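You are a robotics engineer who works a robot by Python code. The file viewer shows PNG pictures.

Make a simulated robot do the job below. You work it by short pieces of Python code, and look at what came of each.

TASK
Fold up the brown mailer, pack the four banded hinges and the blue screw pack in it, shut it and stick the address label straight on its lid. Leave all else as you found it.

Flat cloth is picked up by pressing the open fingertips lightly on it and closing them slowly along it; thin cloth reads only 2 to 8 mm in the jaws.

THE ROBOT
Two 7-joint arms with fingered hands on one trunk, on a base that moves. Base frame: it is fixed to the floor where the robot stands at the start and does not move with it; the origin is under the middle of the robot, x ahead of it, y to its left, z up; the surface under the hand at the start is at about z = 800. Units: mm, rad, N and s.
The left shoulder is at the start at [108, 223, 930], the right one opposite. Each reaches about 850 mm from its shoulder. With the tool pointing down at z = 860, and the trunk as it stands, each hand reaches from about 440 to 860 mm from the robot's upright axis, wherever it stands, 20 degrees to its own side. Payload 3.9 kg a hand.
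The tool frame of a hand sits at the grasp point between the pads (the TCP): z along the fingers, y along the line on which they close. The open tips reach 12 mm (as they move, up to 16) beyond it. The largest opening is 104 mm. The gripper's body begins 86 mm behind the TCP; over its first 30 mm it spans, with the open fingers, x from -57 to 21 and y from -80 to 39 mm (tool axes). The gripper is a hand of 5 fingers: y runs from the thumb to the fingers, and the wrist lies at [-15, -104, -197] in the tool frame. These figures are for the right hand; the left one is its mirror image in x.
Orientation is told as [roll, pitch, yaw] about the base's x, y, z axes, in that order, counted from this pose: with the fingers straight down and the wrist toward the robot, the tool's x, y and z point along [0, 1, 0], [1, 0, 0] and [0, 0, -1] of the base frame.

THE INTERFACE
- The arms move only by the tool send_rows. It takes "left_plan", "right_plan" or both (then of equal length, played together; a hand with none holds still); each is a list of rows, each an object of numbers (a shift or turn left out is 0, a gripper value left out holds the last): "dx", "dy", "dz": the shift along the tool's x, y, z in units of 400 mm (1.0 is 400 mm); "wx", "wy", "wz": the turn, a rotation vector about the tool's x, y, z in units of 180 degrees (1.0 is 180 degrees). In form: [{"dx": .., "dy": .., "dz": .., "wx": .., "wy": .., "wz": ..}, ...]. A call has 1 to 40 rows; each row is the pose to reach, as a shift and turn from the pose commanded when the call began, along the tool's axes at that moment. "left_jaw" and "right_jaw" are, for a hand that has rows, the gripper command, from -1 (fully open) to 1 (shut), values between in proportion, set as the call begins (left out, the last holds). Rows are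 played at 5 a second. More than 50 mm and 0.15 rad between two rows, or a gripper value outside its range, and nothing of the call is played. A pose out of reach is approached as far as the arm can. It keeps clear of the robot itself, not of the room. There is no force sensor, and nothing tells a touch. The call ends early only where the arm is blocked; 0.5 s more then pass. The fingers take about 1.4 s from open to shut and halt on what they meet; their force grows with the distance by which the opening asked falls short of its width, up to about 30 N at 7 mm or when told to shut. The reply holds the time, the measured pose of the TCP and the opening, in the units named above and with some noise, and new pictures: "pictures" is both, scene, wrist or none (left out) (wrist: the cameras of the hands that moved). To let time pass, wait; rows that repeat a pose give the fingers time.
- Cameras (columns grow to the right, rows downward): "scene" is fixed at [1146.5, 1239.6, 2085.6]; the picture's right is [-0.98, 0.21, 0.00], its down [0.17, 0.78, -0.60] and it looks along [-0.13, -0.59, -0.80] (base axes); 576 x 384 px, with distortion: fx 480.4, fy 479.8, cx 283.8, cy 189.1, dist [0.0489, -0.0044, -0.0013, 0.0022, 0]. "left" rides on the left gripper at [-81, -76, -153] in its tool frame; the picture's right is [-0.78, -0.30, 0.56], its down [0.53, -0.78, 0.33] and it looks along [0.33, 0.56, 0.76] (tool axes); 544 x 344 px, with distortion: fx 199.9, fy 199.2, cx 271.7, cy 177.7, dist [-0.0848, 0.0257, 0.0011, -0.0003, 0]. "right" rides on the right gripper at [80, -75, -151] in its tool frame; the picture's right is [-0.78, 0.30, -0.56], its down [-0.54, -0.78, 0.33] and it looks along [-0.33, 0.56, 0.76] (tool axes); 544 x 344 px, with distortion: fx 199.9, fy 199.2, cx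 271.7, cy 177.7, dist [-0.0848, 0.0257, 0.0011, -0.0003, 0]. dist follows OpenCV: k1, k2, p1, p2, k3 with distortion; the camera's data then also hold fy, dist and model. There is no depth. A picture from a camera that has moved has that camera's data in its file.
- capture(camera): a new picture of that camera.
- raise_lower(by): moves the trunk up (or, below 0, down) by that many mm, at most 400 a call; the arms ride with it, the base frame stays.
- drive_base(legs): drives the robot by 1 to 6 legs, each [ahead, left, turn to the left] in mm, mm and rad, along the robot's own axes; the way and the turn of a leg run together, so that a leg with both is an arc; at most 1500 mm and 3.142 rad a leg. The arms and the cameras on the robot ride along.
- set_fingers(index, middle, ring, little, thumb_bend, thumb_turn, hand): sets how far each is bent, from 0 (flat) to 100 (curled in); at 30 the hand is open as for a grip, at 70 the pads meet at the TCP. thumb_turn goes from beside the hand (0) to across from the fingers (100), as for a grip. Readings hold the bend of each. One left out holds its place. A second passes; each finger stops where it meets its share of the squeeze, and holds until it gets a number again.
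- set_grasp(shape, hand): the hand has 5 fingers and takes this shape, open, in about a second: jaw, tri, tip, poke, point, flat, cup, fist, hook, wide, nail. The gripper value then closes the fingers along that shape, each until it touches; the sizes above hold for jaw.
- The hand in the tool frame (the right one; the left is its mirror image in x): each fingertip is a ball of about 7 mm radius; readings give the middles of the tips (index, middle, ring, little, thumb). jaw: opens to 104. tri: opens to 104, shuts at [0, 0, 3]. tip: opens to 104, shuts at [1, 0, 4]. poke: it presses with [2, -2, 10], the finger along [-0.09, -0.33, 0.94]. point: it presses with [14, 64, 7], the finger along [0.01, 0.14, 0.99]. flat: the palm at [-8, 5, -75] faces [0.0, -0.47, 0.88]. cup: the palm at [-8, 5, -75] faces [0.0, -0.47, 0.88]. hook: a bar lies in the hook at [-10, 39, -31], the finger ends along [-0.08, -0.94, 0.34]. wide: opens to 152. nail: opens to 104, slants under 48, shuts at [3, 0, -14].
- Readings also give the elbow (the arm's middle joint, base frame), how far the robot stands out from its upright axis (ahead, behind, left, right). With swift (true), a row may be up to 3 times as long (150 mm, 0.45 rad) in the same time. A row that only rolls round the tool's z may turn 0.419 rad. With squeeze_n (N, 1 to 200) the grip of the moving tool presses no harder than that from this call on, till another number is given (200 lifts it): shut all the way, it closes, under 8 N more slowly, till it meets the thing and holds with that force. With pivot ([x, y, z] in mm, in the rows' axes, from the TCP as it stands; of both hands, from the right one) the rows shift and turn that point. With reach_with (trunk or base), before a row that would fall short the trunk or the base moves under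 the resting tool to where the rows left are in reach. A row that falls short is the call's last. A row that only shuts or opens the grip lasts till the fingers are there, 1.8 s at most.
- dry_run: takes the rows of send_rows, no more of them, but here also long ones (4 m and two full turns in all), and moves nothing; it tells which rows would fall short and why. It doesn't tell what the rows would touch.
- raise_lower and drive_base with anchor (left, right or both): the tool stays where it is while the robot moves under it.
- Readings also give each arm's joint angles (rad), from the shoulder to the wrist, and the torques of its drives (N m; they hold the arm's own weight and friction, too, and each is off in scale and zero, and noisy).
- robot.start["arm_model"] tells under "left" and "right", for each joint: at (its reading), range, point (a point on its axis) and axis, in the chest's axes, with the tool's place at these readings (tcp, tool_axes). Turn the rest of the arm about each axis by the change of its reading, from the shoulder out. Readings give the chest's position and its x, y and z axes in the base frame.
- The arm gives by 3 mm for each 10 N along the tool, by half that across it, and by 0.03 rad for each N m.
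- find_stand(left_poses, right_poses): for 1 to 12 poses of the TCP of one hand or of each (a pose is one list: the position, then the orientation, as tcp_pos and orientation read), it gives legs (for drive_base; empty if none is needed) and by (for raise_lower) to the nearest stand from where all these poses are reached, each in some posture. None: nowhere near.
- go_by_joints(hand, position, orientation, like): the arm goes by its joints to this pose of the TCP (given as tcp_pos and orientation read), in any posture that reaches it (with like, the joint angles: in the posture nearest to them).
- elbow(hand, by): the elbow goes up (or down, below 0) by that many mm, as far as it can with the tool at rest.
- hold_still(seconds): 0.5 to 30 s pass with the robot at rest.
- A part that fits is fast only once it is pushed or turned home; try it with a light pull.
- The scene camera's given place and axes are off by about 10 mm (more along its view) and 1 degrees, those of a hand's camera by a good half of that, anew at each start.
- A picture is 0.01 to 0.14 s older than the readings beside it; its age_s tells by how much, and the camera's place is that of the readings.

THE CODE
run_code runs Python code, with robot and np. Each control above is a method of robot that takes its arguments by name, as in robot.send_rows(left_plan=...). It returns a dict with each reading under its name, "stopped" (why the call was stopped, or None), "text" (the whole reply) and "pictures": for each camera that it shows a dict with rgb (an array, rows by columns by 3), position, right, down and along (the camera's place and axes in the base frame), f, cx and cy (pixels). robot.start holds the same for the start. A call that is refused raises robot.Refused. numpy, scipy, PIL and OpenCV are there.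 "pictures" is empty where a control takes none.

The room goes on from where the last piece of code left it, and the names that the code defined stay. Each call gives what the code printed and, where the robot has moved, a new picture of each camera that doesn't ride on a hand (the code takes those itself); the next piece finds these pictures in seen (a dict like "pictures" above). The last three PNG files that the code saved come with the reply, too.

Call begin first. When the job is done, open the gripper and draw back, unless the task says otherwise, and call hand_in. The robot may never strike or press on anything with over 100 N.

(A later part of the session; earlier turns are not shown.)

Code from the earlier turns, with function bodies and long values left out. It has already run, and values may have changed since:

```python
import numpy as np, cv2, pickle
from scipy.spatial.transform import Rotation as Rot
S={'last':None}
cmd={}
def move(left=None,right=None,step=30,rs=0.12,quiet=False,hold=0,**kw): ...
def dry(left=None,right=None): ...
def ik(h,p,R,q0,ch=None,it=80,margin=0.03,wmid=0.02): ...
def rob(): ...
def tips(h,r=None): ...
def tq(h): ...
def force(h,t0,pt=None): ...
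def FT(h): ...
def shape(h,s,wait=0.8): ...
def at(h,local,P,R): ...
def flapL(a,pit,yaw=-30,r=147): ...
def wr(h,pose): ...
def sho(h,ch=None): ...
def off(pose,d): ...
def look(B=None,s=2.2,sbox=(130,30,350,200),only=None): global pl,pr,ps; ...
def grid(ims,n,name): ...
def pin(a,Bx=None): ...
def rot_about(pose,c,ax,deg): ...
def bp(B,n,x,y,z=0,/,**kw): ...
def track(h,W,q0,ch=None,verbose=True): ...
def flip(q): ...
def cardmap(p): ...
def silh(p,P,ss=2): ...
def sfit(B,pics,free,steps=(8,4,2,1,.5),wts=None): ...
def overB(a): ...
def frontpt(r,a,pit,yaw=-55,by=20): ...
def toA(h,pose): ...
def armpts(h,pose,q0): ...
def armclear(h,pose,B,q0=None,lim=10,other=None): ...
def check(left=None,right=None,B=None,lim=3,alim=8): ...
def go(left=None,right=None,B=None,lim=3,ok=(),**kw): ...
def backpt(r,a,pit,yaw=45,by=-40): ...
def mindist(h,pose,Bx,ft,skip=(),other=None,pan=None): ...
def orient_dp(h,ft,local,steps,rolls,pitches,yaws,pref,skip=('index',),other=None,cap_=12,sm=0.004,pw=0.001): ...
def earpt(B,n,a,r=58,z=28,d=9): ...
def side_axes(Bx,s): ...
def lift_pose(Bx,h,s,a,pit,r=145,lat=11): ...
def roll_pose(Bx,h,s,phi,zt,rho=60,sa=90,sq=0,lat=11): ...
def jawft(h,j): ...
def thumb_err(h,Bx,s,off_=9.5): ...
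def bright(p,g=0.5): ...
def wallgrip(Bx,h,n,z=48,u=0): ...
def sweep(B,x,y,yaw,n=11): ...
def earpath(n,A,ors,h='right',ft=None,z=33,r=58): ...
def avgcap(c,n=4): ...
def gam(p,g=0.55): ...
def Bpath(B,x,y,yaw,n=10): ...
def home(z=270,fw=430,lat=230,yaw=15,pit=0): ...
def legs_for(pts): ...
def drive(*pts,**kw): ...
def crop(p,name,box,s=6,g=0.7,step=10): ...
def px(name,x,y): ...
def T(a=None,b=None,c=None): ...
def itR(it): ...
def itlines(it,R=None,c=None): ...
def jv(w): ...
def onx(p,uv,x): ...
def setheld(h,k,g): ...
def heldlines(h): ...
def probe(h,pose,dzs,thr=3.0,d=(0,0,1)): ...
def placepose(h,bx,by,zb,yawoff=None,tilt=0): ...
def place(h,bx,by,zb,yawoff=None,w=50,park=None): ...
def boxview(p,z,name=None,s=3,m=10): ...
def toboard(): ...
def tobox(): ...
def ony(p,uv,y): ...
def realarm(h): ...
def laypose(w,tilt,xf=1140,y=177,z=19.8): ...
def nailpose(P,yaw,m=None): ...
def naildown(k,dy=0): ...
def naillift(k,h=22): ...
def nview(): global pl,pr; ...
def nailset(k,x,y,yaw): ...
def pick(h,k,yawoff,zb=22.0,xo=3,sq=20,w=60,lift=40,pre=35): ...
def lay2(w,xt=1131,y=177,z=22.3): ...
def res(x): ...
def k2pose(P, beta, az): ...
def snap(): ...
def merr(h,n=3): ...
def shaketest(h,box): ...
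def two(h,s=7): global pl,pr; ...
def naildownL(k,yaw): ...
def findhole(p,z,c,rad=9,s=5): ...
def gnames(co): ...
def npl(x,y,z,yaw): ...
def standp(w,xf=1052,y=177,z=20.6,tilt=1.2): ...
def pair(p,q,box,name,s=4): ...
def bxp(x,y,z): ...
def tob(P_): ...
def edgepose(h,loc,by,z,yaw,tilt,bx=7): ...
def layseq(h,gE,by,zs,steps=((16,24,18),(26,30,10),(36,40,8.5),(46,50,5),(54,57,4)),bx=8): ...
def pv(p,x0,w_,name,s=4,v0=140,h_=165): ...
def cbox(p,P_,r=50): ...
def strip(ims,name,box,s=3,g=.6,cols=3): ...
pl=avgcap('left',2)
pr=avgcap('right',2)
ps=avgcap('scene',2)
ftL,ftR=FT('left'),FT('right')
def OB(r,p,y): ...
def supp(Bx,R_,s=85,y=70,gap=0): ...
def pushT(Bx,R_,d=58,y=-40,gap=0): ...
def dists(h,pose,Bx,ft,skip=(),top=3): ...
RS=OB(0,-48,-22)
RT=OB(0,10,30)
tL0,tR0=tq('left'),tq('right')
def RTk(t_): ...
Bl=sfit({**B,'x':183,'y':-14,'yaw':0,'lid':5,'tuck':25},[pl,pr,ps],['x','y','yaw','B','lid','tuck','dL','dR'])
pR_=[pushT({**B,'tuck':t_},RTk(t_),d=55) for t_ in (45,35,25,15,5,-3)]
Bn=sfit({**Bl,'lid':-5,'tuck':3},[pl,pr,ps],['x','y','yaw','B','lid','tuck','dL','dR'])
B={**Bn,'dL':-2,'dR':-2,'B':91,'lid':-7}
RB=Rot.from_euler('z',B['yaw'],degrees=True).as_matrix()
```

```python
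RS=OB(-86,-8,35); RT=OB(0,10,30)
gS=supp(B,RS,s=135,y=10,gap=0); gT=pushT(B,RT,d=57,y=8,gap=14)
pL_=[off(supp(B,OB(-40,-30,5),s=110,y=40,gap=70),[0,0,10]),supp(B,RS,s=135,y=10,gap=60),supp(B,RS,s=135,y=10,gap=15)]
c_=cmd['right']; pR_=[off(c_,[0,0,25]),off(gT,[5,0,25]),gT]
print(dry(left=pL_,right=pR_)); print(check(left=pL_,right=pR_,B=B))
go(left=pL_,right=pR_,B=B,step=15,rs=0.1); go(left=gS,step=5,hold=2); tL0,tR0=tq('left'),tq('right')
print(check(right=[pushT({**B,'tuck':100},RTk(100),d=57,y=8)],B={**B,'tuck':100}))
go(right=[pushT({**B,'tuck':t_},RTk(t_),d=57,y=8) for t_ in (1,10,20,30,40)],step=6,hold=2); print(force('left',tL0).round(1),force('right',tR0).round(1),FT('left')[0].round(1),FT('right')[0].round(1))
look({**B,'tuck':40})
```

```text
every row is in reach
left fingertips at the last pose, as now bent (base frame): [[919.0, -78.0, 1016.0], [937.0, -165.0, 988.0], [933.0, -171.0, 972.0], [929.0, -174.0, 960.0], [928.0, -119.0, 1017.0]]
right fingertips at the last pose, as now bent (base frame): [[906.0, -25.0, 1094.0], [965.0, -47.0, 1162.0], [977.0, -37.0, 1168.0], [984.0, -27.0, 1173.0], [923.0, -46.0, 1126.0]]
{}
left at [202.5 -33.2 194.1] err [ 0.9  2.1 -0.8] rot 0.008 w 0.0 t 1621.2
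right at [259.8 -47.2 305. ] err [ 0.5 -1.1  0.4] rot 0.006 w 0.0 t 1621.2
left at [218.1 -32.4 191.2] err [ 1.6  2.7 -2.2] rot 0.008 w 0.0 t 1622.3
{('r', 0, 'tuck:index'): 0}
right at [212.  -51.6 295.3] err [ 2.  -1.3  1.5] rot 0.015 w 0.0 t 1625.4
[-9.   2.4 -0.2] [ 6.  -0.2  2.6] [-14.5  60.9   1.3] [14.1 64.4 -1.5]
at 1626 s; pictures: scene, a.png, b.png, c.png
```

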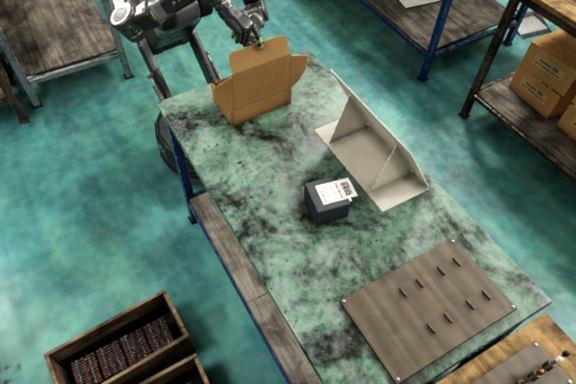

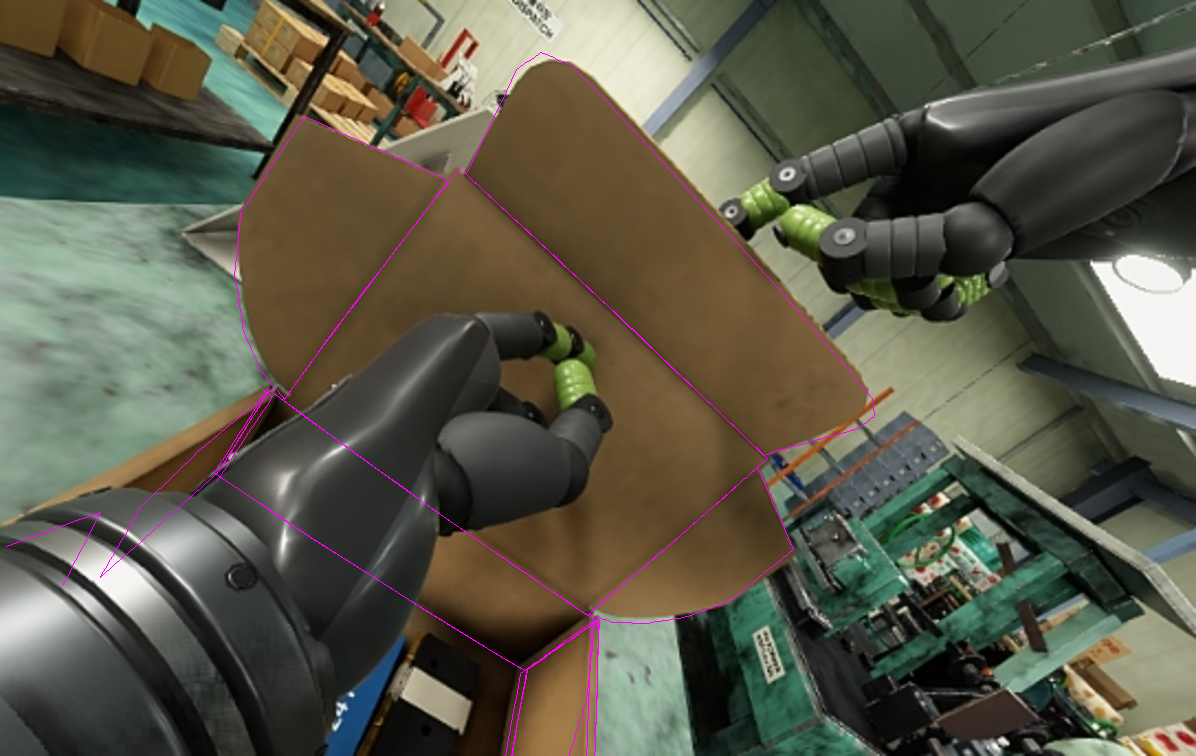

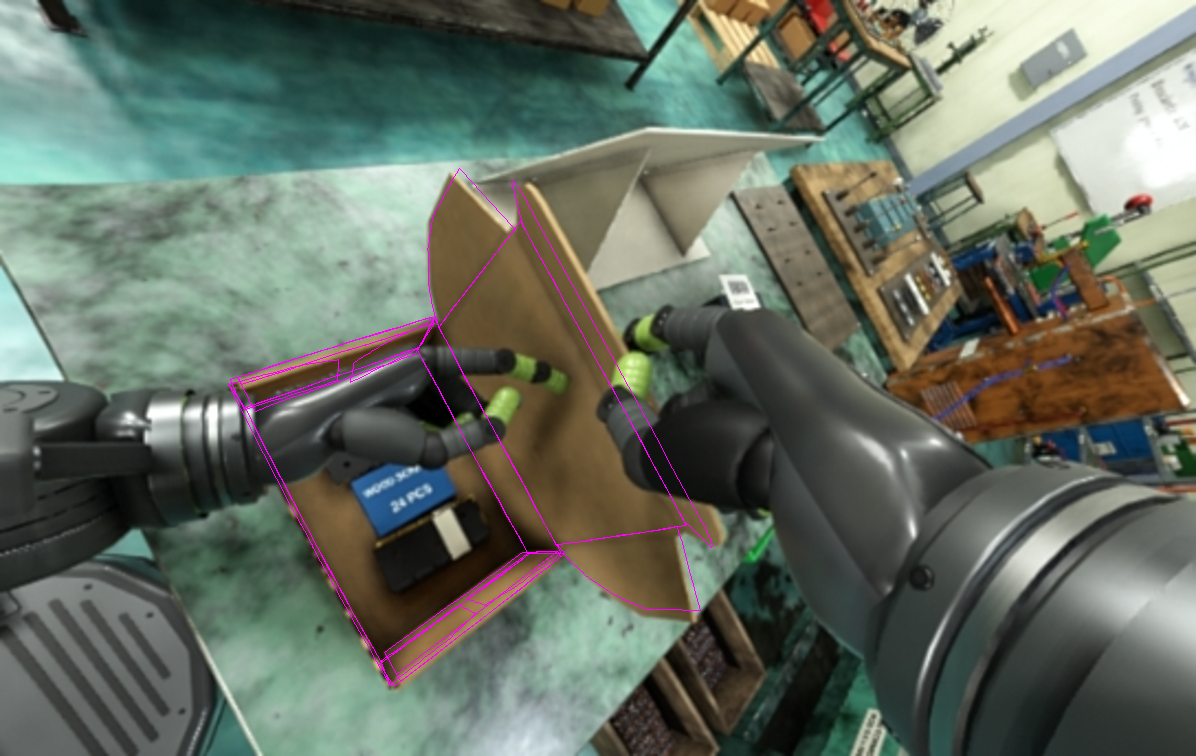

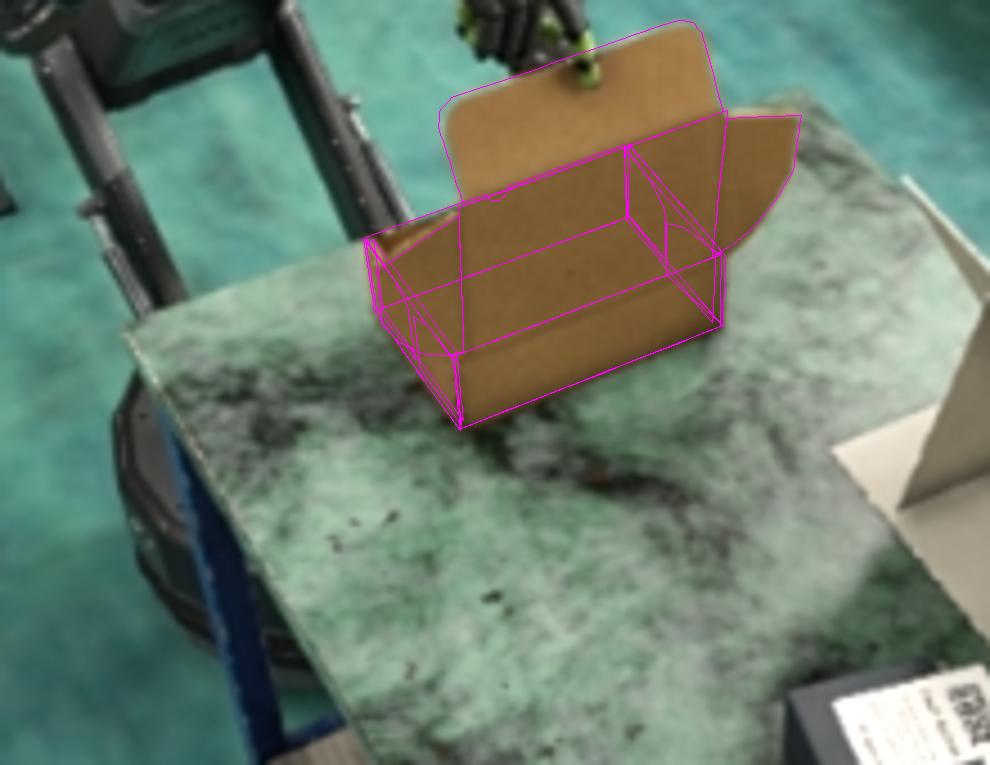

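```python
go(right=[pushT({**B,'tuck':t_},RTk(t_),d=57,y=8) for t_ in (50,60,70,80,90,97,103)],step=6,hold=2); print(force('left',tL0).round(1),force('right',tR0).round(1),FT('left')[0].round(1),FT('right')[0].round(1))
look({**B,'tuck':100}); Bl=sfit({**B,'tuck':100},[pl,pr,ps],['lid','tuck'])
```

```text
right at [184.3 -55.3 236.3] err [ 1.5 -0.6  4.8] rot 0.012 w 96.2 t 1629.3
[-4.   0.5  0. ] [ 0.5 -0.1  4.3] [-15.2  65.3  -1. ] [12.7 61.4  1.2]
{'lid': -7.5, 'tuck': 99.5}
at 1629 s; pictures: scene, a.png, b.png, c.png
```

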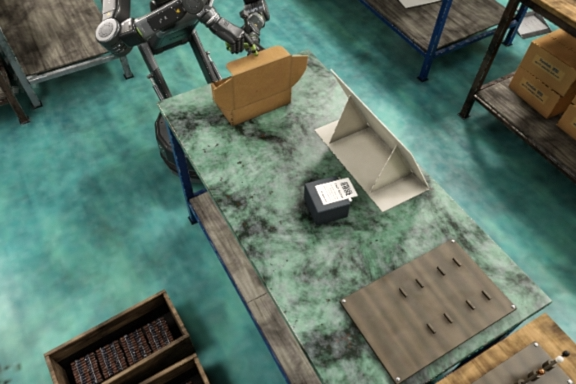

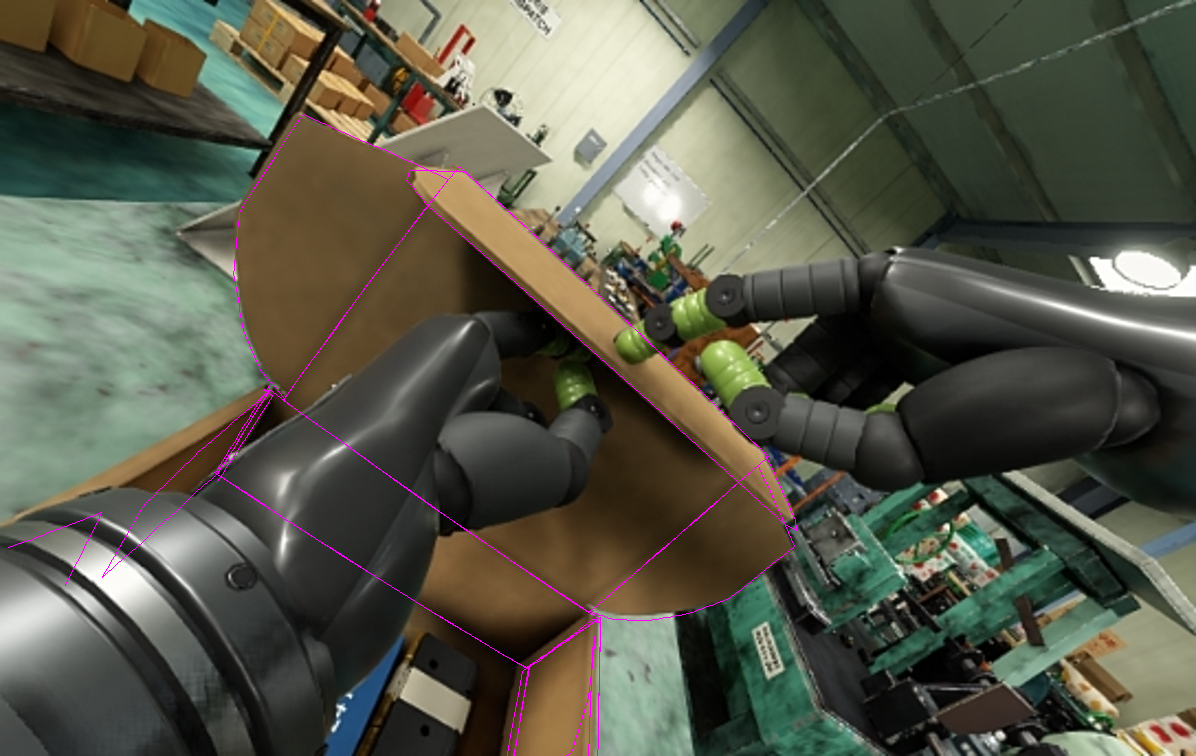

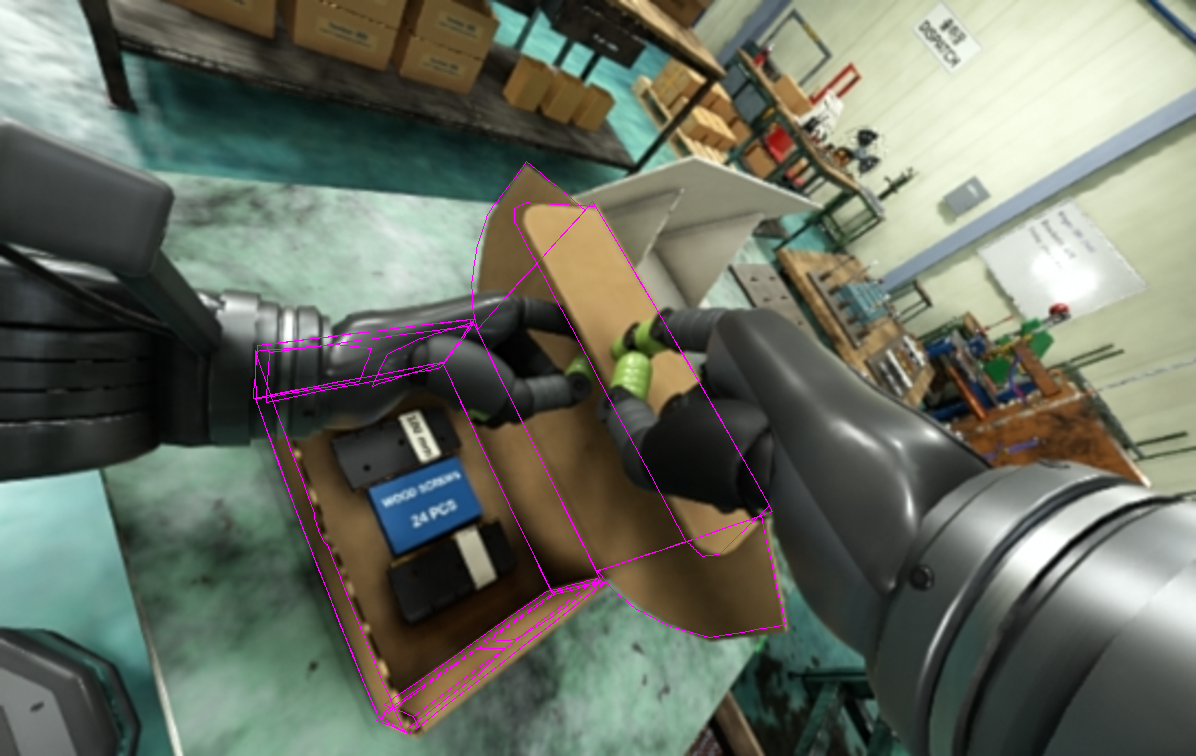

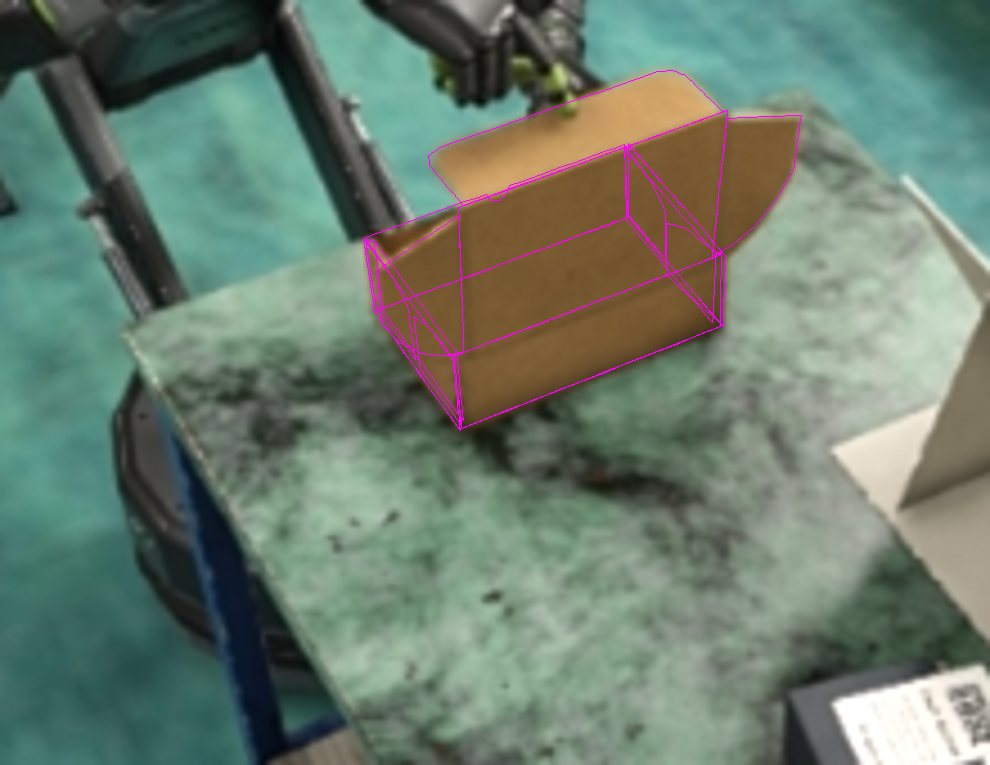

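```python
go(right=[pushT({**B,'tuck':t_},RTk(t_),d=57,y=8) for t_ in (90,75,60,48)],step=8)
go(right=[off(cmd['right'],[0,0,45])],left=[off(cmd['left'],RB@[-50,20,-8])],step=12)
H=home(); pL_=[(bxp(-60,150,230),OB(-50,-10,10))]; pR_=[(bxp(-40,-170,300),OB(0,0,25))]
go(left=pL_,right=pR_,B={**B,'tuck':60},step=25,hold=2)
look({**B,'tuck':60}); B=sfit({**B,'tuck':60},[pl,pr,ps],['x','y','yaw','B','lid','tuck','dL','dR']); look(B)
```

```text
right at [205.2 -51.7 288.2] err [ 1.6 -0.6 -0. ] rot 0.002 w 96.2 t 1631.8
left at [166.6 -14.7 183.7] err [ 0.4  1.1 -1.7] rot 0.004 w 95.8 t 1633.2
right at [204.5 -51.7 334.9] err [ 0.8 -0.6  1.7] rot 0.001 w 96.2 t 1633.2
left at [121.1 139.5 229. ] err [ 2.1  1.8 -1. ] rot 0.006 w 95.8 t 1635.4
right at [ 143.5 -182.2  300. ] err [ 0.3 -0.2  0. ] rot 0.004 w 96.2 t 1635.4
{'x': 183.5, 'y': -12.0, 'yaw': 0.75, 'B': 89.5, 'lid': -6.0, 'tuck': 64.5, 'dL': -1.5, 'dR': -0.5}
at 1635 s; pictures: scene, a.png, b.png, c.png
```

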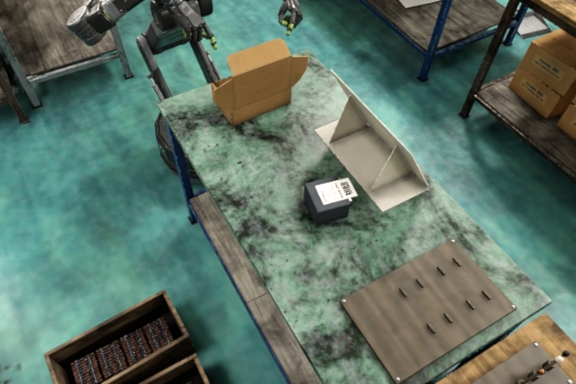

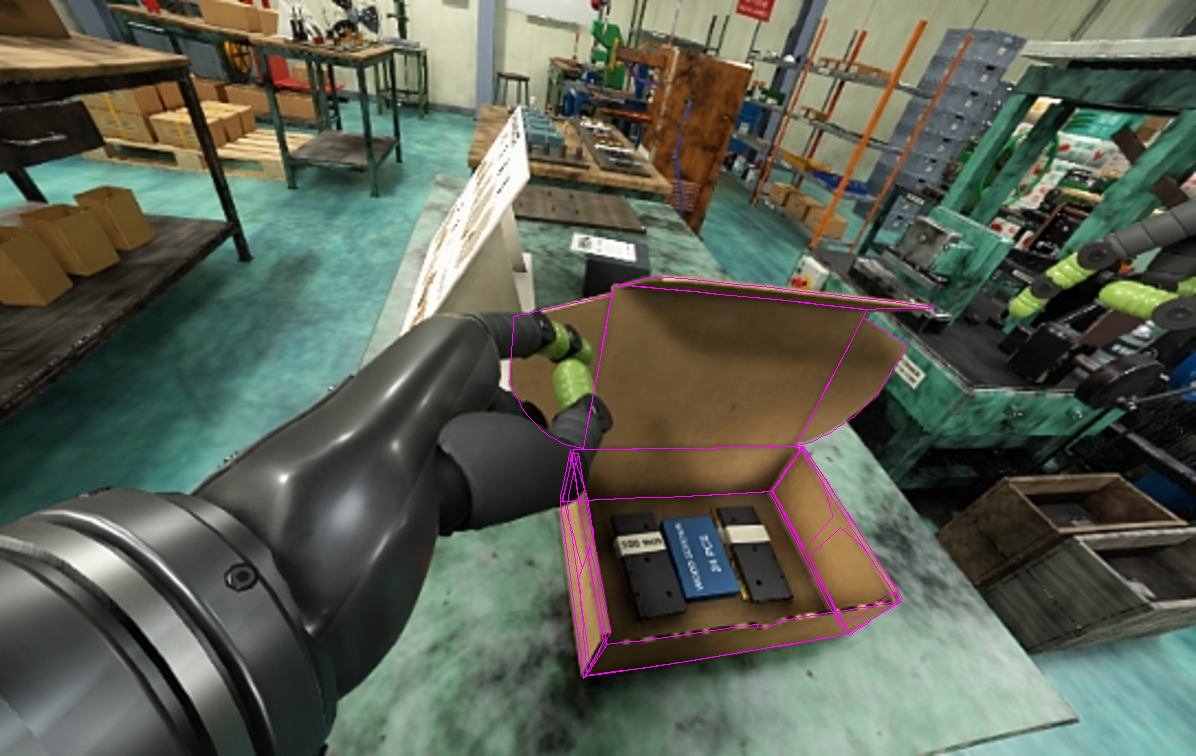

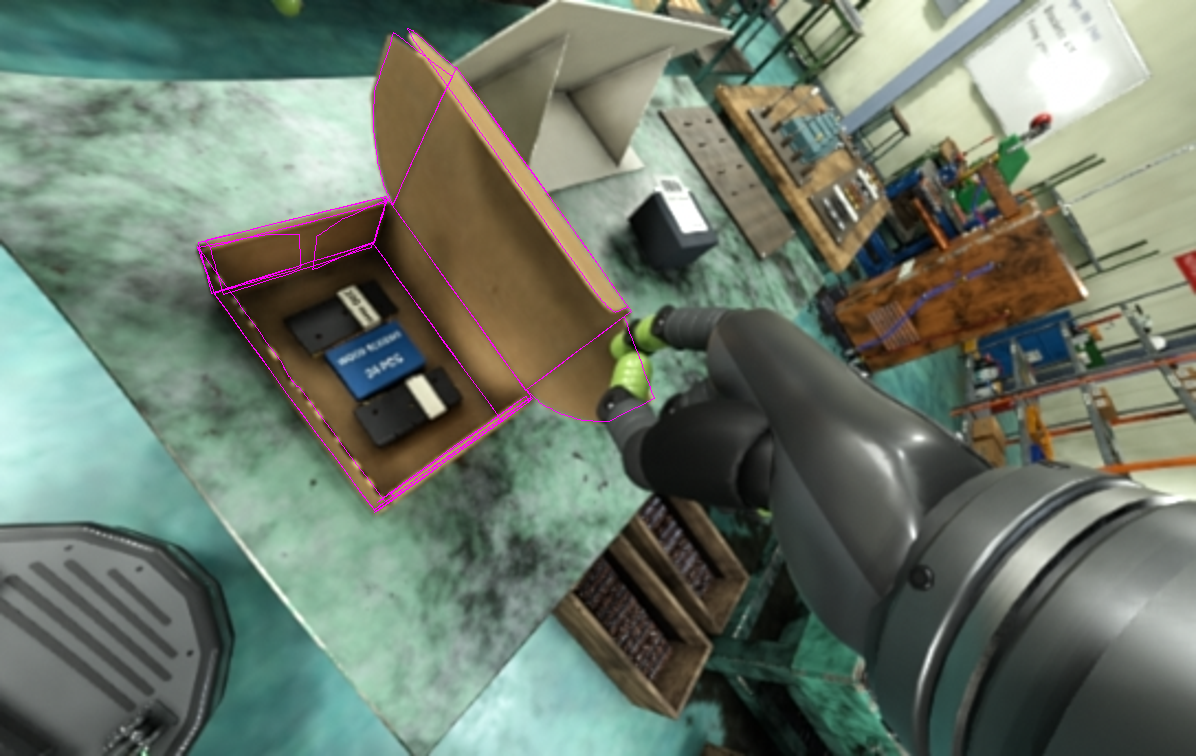

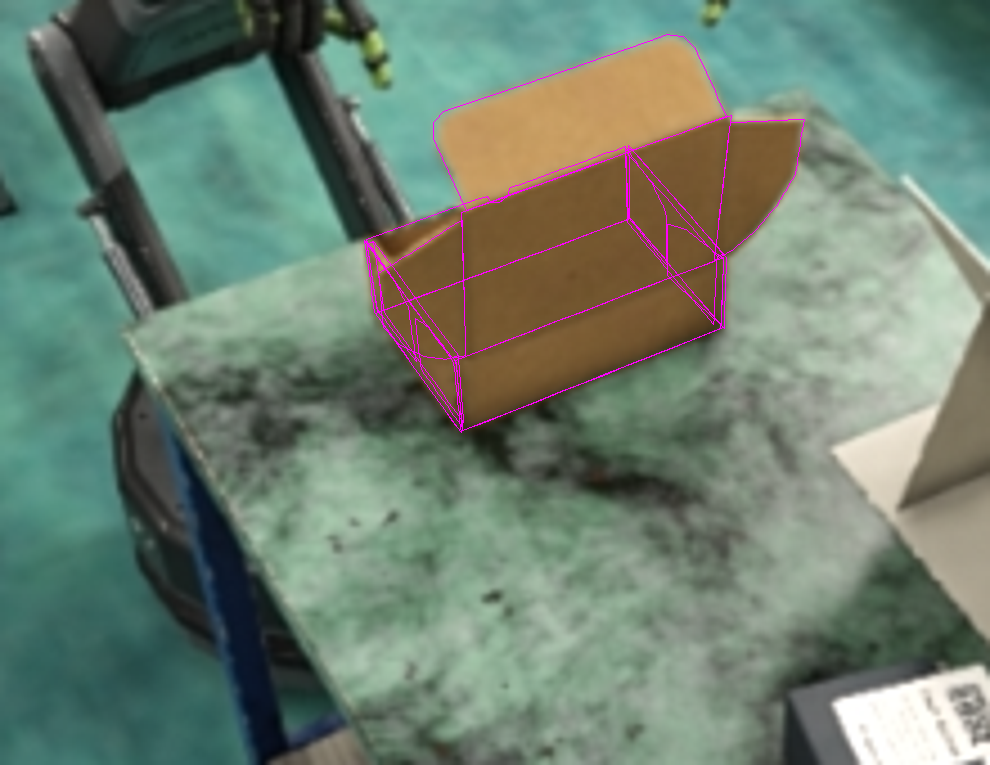

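```python
B={**B,'x':182.5,'B':90,'lid':-6.5}; RB=Rot.from_euler('z',B['yaw'],degrees=True).as_matrix()
H=home(z=280,fw=400); go(left=H['left'],right=H['right'],B=B,step=25)
drive((-330,-19),(0.75,))
ftL,ftR=FT('left'),FT('right')
def dustp(h,Bx,R_,s=80,d=57,gap=0):
    sg=1 if h=='left' else -1
    return at(h,(ftL if h=='left' else ftR)[0],bp(Bx,'dL' if h=='left' else 'dR',161+s,sg*(115+d),-8.5-gap),R_)
def Rd(h,r=58,p=0,y=10): sg=1 if h=='right' else -1; return OB(sg*r,p,sg*y)
SCH=[(-1,-6.5),(5,1),(10,7),(20,15),(30,17),(40,15),(55,9),(70,3),(85,1),(97,1),(97,10),(97,20),(97,30),(97,38),(96,45)]
def Bs_(psi,th): return {**B,'dL':psi,'dR':psi,'lid':th}
for psi,th in SCH:
    Bx=Bs_(psi,th); g=dustp('right',Bx,Rd('right')); print(psi,th,tob(bp(Bx,'dR',241,-172,-8.5)).round(),dists('right',g,Bx,ftR,top=2),dists('right',g,Bx,ftR,skip=('index',),top=1))
pL_=[dustp('left',Bs_(*q_),Rd('left')) for q_ in SCH]; pR_=[dustp('right',Bs_(*q_),Rd('right')) for q_ in SCH]
preL=[off(pL_[0],RB@[-60,70,60]),off(pL_[0],RB@[14,45,10]),off(pL_[0],RB@[12,0,0])]; preR=[off(pR_[0],RB@[-60,-70,60]),off(pR_[0],RB@[14,-45,10]),off(pR_[0],RB@[12,0,0])]
print(dry(left=preL+pL_,right=preR+pR_)); print(check(left=preL,right=preR,B=B))
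```

```text
left at [ 31.  223.2 279.1] err [ 0.2  1.  -0.9] rot 0.005 w 95.8 t 1638.1
right at [  80.8 -236.2  280.1] err [ 1.4 -0.9  0.1] rot 0.003 w 96.2 t 1638.1
drive None [-330.958  -25.71     0.011] t 1639.9 []
-1 -6.5 [ 100. -172.  159.] [(-1.2, 'dR:index'), (48.6, 'lid:index')] [(16.0, 'dR:thumb')]
5 1 [  84. -173.  161.] [(-0.5, 'dR:index'), (48.6, 'lid:index')] [(13.8, 'dR:thumb')]
10 7 [  70. -173.  160.] [(-0.5, 'dR:index'), (48.6, 'lid:index')] [(12.2, 'dR:thumb')]
20 15 [  50. -171.  155.] [(-0.5, 'dR:index'), (48.6, 'lid:index')] [(11.1, 'dR:thumb')]
30 17 [  38. -169.  151.] [(-0.5, 'dR:index'), (48.6, 'lid:index')] [(12.4, 'dR:thumb')]
40 15 [  32. -164.  150.] [(-0.5, 'dR:index'), (48.6, 'lid:index')] [(14.7, 'dR:thumb')]
55 9 [  28. -155.  153.] [(-0.5, 'dR:index'), (48.6, 'lid:index')] [(18.9, 'dR:thumb')]
70 3 [  27. -142.  158.] [(-0.5, 'dR:index'), (48.6, 'lid:index')] [(23.5, 'dR:thumb')]
85 1 [  24. -128.  160.] [(-0.5, 'dR:index'), (48.6, 'lid:index')] [(27.6, 'dR:thumb')]
97 1 [  23. -116.  159.] [(-0.5, 'dR:index'), (48.6, 'lid:index')] [(30.5, 'dR:thumb')]
97 10 [  11. -116.  149.] [(-0.5, 'dR:index'), (48.2, 'lid:index')] [(29.3, 'dR:thumb')]
97 20 [   0. -116.  136.] [(-0.5, 'dR:index'), (47.0, 'iR:index')] [(28.2, 'dR:thumb')]
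97 30 [  -8. -116.  121.] [(-0.5, 'dR:index'), (32.0, 'iR:index')] [(27.4, 'dR:thumb')]
97 38 [ -13. -116.  108.] [(-0.5, 'dR:index'), (19.2, 'iR:index')] [(26.9, 'dR:thumb')]
96 45 [ -16. -117.   96.] [(-0.5, 'dR:index'), (7.4, 'iR:index')] [(26.4, 'dR:thumb')]
every row is in reach
left fingertips at the last pose, as now bent (base frame): [[845.0, -192.0, 897.0], [795.0, -270.0, 908.0], [782.0, -275.0, 898.0], [772.0, -276.0, 890.0], [828.0, -227.0, 914.0]]
right fingertips at the last pose, as now bent (base frame): [[1066.0, -119.0, 897.0], [1153.0, -152.0, 907.0], [1165.0, -149.0, 896.0], [1175.0, -144.0, 889.0], [1100.0, -137.0, 914.0]]
{}
at 1640 s; pictures: scene
```

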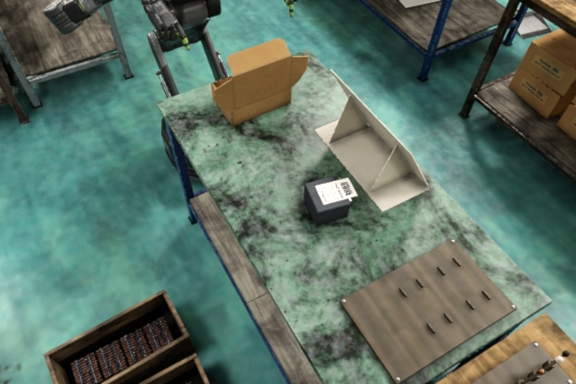

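```python
def dpair(psi,th,s=80,gap=0,d0=60):
    Bx=Bs_(psi,th); d_=d0-0.11*max(psi,0)
    return dustp('left',Bx,Rd('left'),s=s,d=d_,gap=gap),dustp('right',Bx,Rd('right'),s=s,d=d_,gap=gap)
gl,gr=dpair(-1,-6.5)
preL=[off(gl,RB@[-60,70,60]),off(gl,RB@[14,45,10]),off(gl,RB@[10,0,0])]; preR=[off(gr,RB@[-60,-70,60]),off(gr,RB@[14,-45,10]),off(gr,RB@[10,0,0])]
go(left=preL,right=preR,B=B,step=18,rs=0.1,hold=2); tL0,tR0=tq('left'),tq('right'); realarm('left'); realarm('right')
print(tob(tips('left')[0]).round(1),tob(tips('right')[0]).round(1)); look(B)
```

```text
left at [228.2 179.8 146.8] err [-0.9 -0.9 -1.3] rot 0.003 w 95.8 t 1644.7
right at [ 236.5 -204.2  147.5] err [ 1.8  0.8 -0.2] rot 0.005 w 96.2 t 1644.7
left elbow [-138.  451.  267.] nearest table 191
right elbow [-129. -468.  218.] nearest table 196
[109.1 173.9 157.6] [ 111.8 -174.2  159.1]
at 1645 s; pictures: scene, a.png, b.png, c.png
```

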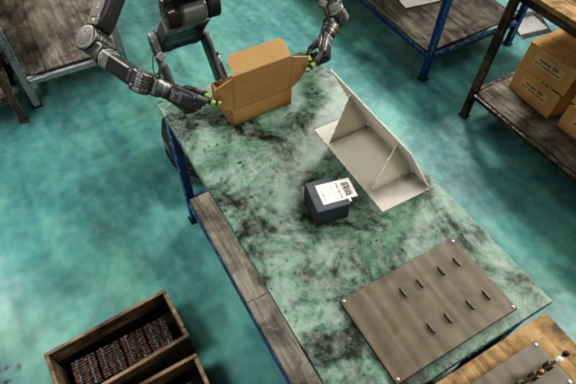

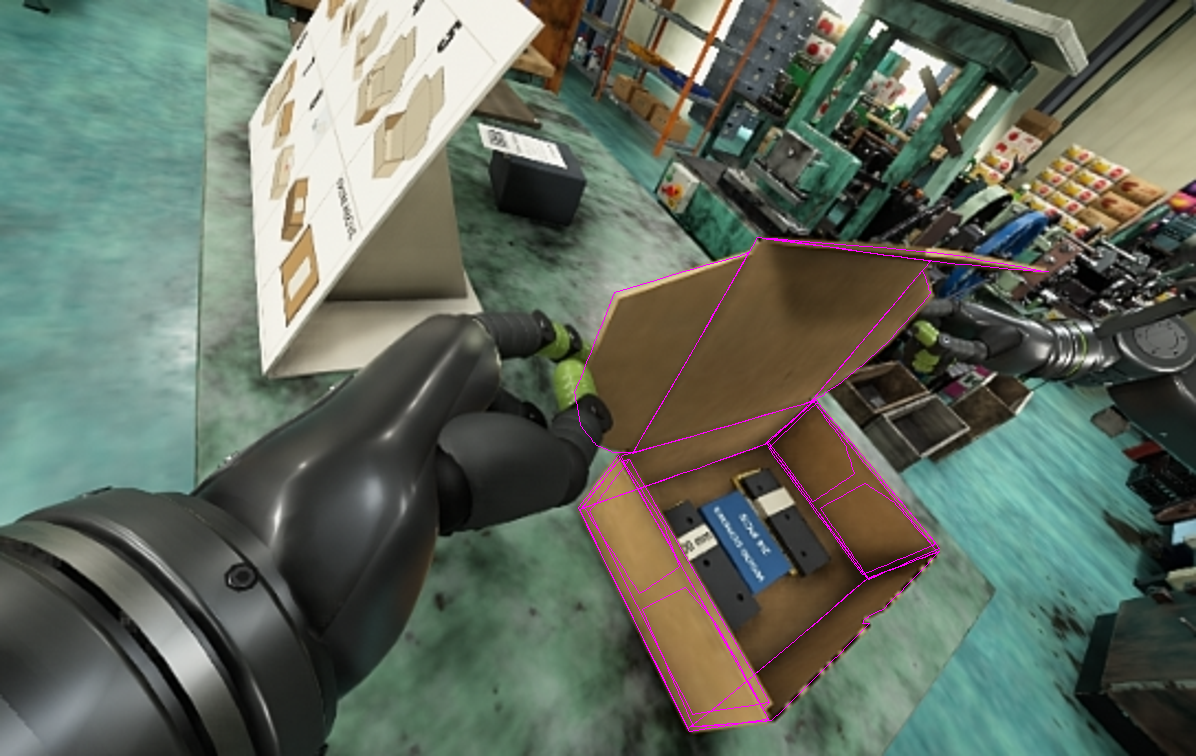

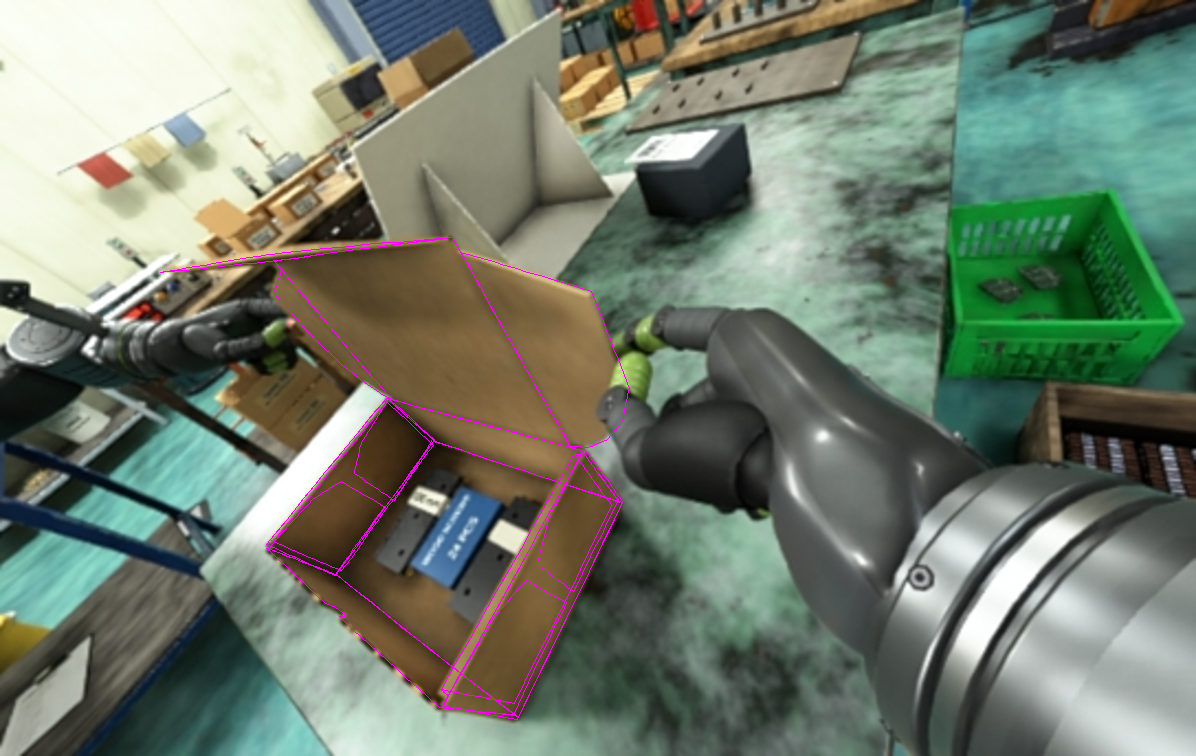

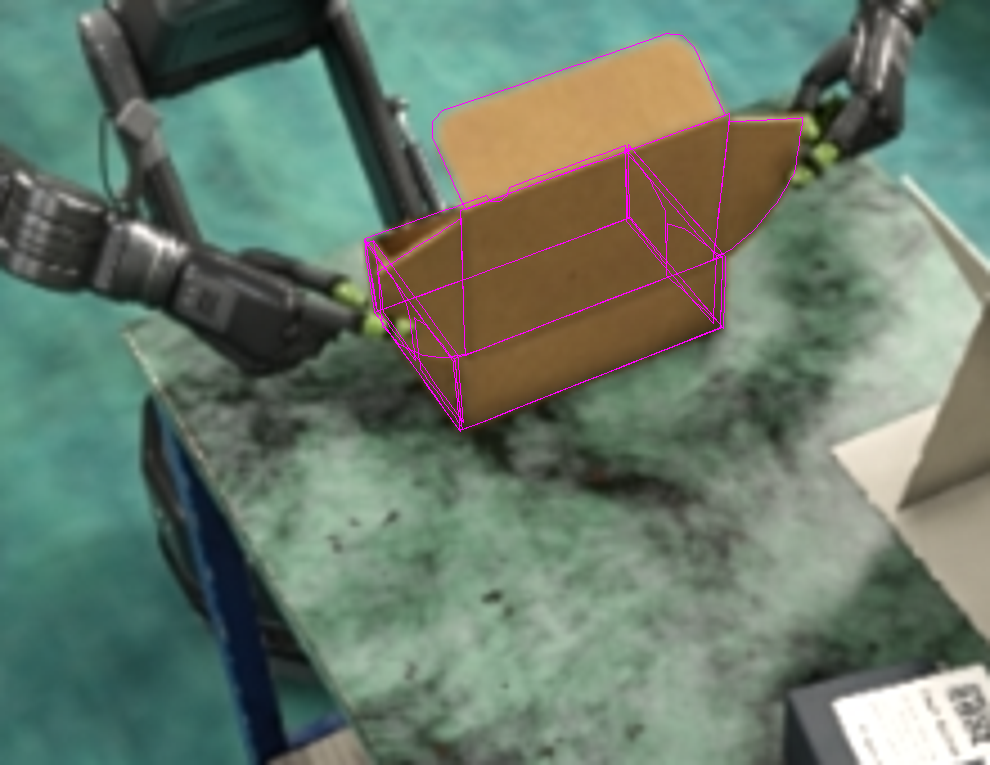

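```python
def dgo(sch,**kw):
    P_=[dpair(*q_,**kw) for q_ in sch]
    go(left=[p_[0] for p_ in P_],right=[p_[1] for p_ in P_],step=5,hold=2)
    print('F',force('left',tL0).round(1),force('right',tR0).round(1),'tips',tob(tips('left')[0]).round(1),tob(tips('right')[0]).round(1))
dgo([(-1,-6.5),(5,1),(10,7),(20,14),(30,16)])
look(Bs_(30,16)); Bl=sfit(Bs_(28,17),[pl,pr,ps],['x','y','yaw','lid','dL','dR'])
```

```text
left at [158.9 173.4 141.8] err [0.5 0.1 1. ] rot 0.006 w 95.8 t 1649.5
right at [ 164.4 -198.5  139.6] err [ 0.5  0.9 -0.8] rot 0.006 w 96.2 t 1649.5
F [0.1 0.  2.3] [0.9 2.1 0.4] tips [ 39.4 167.7 153.1] [  39.7 -168.9  151.3]
{'x': 183.0, 'y': -11.75, 'yaw': 0.75, 'lid': 31.0, 'dL': 7.0, 'dR': 7.5}
at 1650 s; pictures: scene, a.png, b.png, c.png
```

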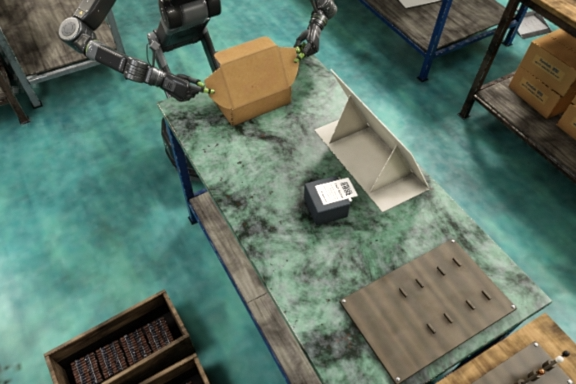

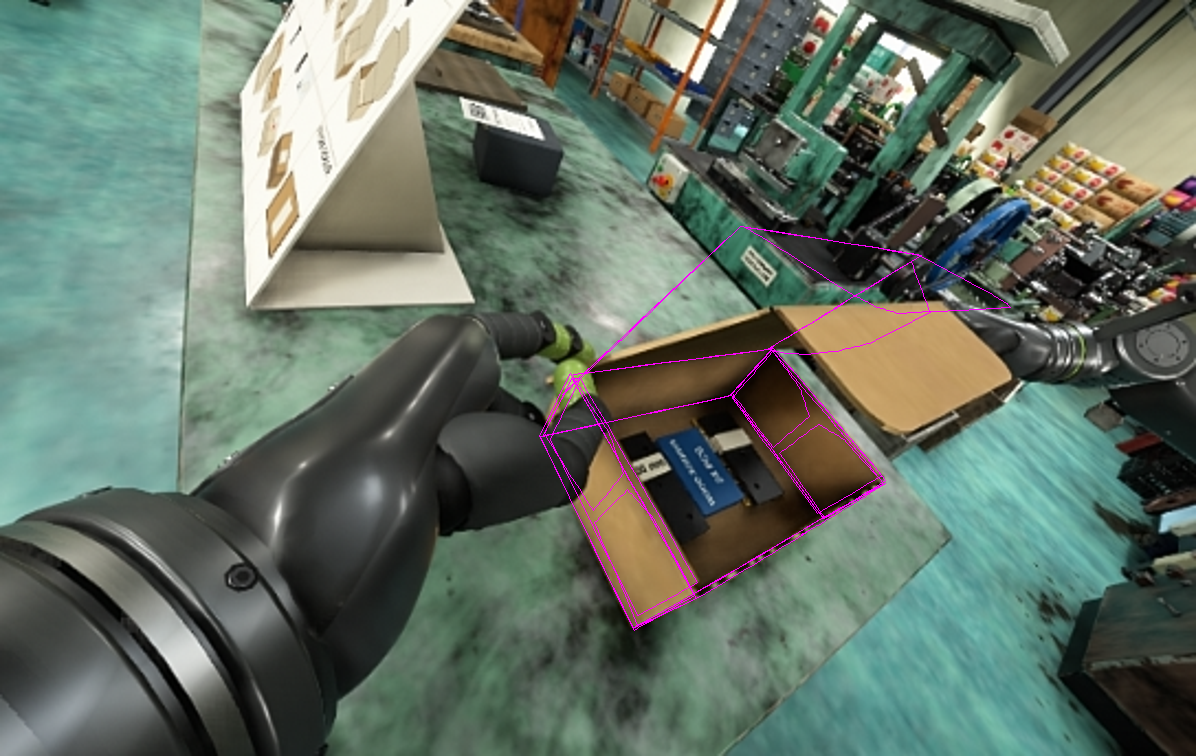

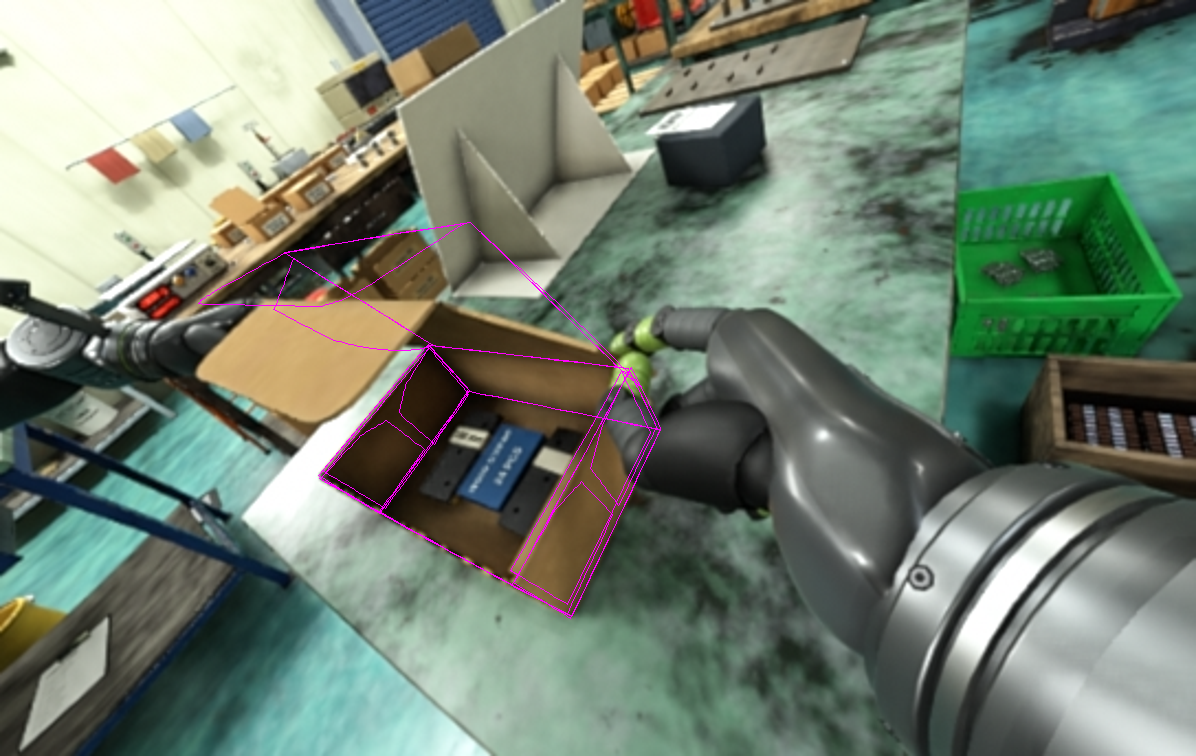

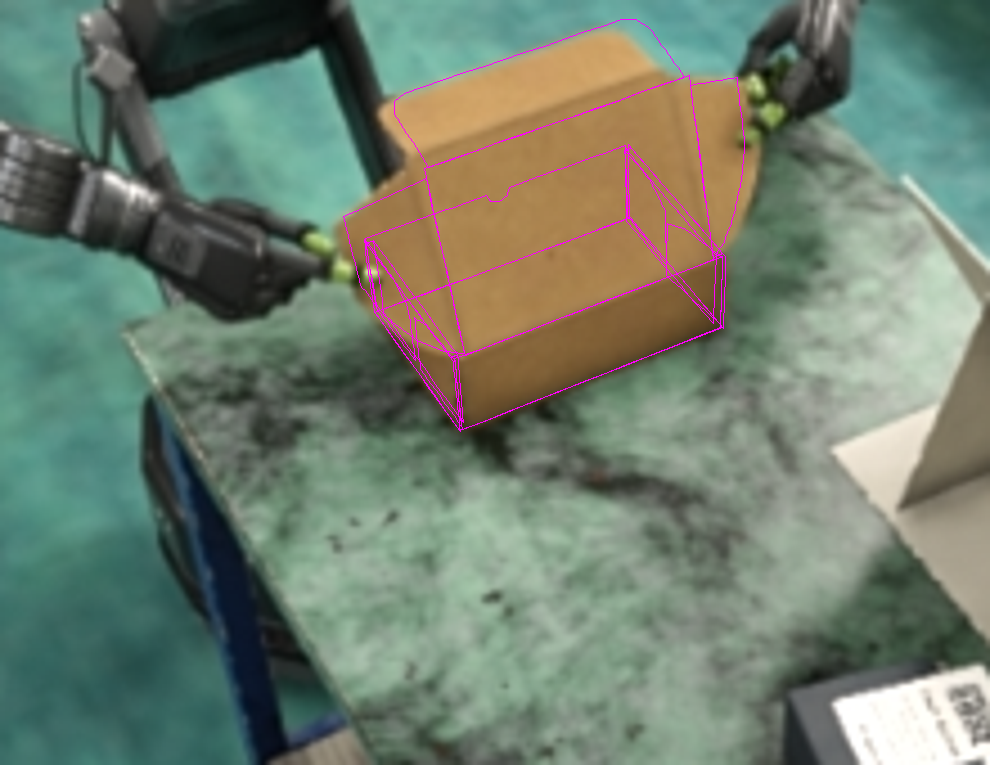

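```python
dgo([(20,14),(10,7),(5,1),(-1,-6.5)])
gl,gr=cmd['left'],cmd['right']
go(left=[off(gl,RB@[8,0,0]),off(gl,RB@[8,50,10]),off(gl,RB@[-10,90,25])],right=[off(gr,RB@[8,0,0]),off(gr,RB@[8,-50,10]),off(gr,RB@[-10,-90,25])],step=15)
shape('left','tip'); shape('right','tip'); move(left=(None,None),right=(None,None),left_jaw=jv(40),right_jaw=jv(40),hold=5,quiet=True)
print(FT('left').round(1).tolist(),FT('right').round(1).tolist())
look(B); B=sfit({**B,'lid':2},[pl,pr,ps],['x','y','yaw','lid','tuck','dL','dR']); look(B)
```

```text
left at [218.5 180.3 149.3] err [-0.6 -0.3  1.2] rot 0.005 w 95.8 t 1653.0
right at [ 224.2 -203.   147.3] err [-0.5  2.1 -0.4] rot 0.003 w 0.0 t 1653.0
F [-0.3 -0.2  0.5] [-1.1 -0.6  1.1] tips [ 99.1 173.7 160.6] [  99.1 -174.2  158.6]
left at [207.7 270.1 173.5] err [-0.2 -0.4  0.4] rot 0.004 w 95.8 t 1655.3
right at [ 216.5 -294.1  172.1] err [ 0.6  1.2 -0.6] rot 0.003 w 0.0 t 1655.3
[[0.3, 26.7, 3.7], [8.2, -3.9, -47.9], [24.8, -6.3, -56.2], [37.0, -8.2, -61.7], [-0.3, -27.8, 3.1]] [[0.4, 25.6, 3.3], [-8.0, -3.7, -46.5], [-24.8, -7.1, -54.7], [-36.6, -8.3, -62.1], [-0.4, -28.2, 3.1]]
{'x': 183.25, 'y': -13.0, 'yaw': 0.88, 'lid': 9.5, 'tuck': 66.0, 'dL': 3.0, 'dR': 4.0}
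at 1661 s; pictures: scene, a.png, b.png, c.png
```

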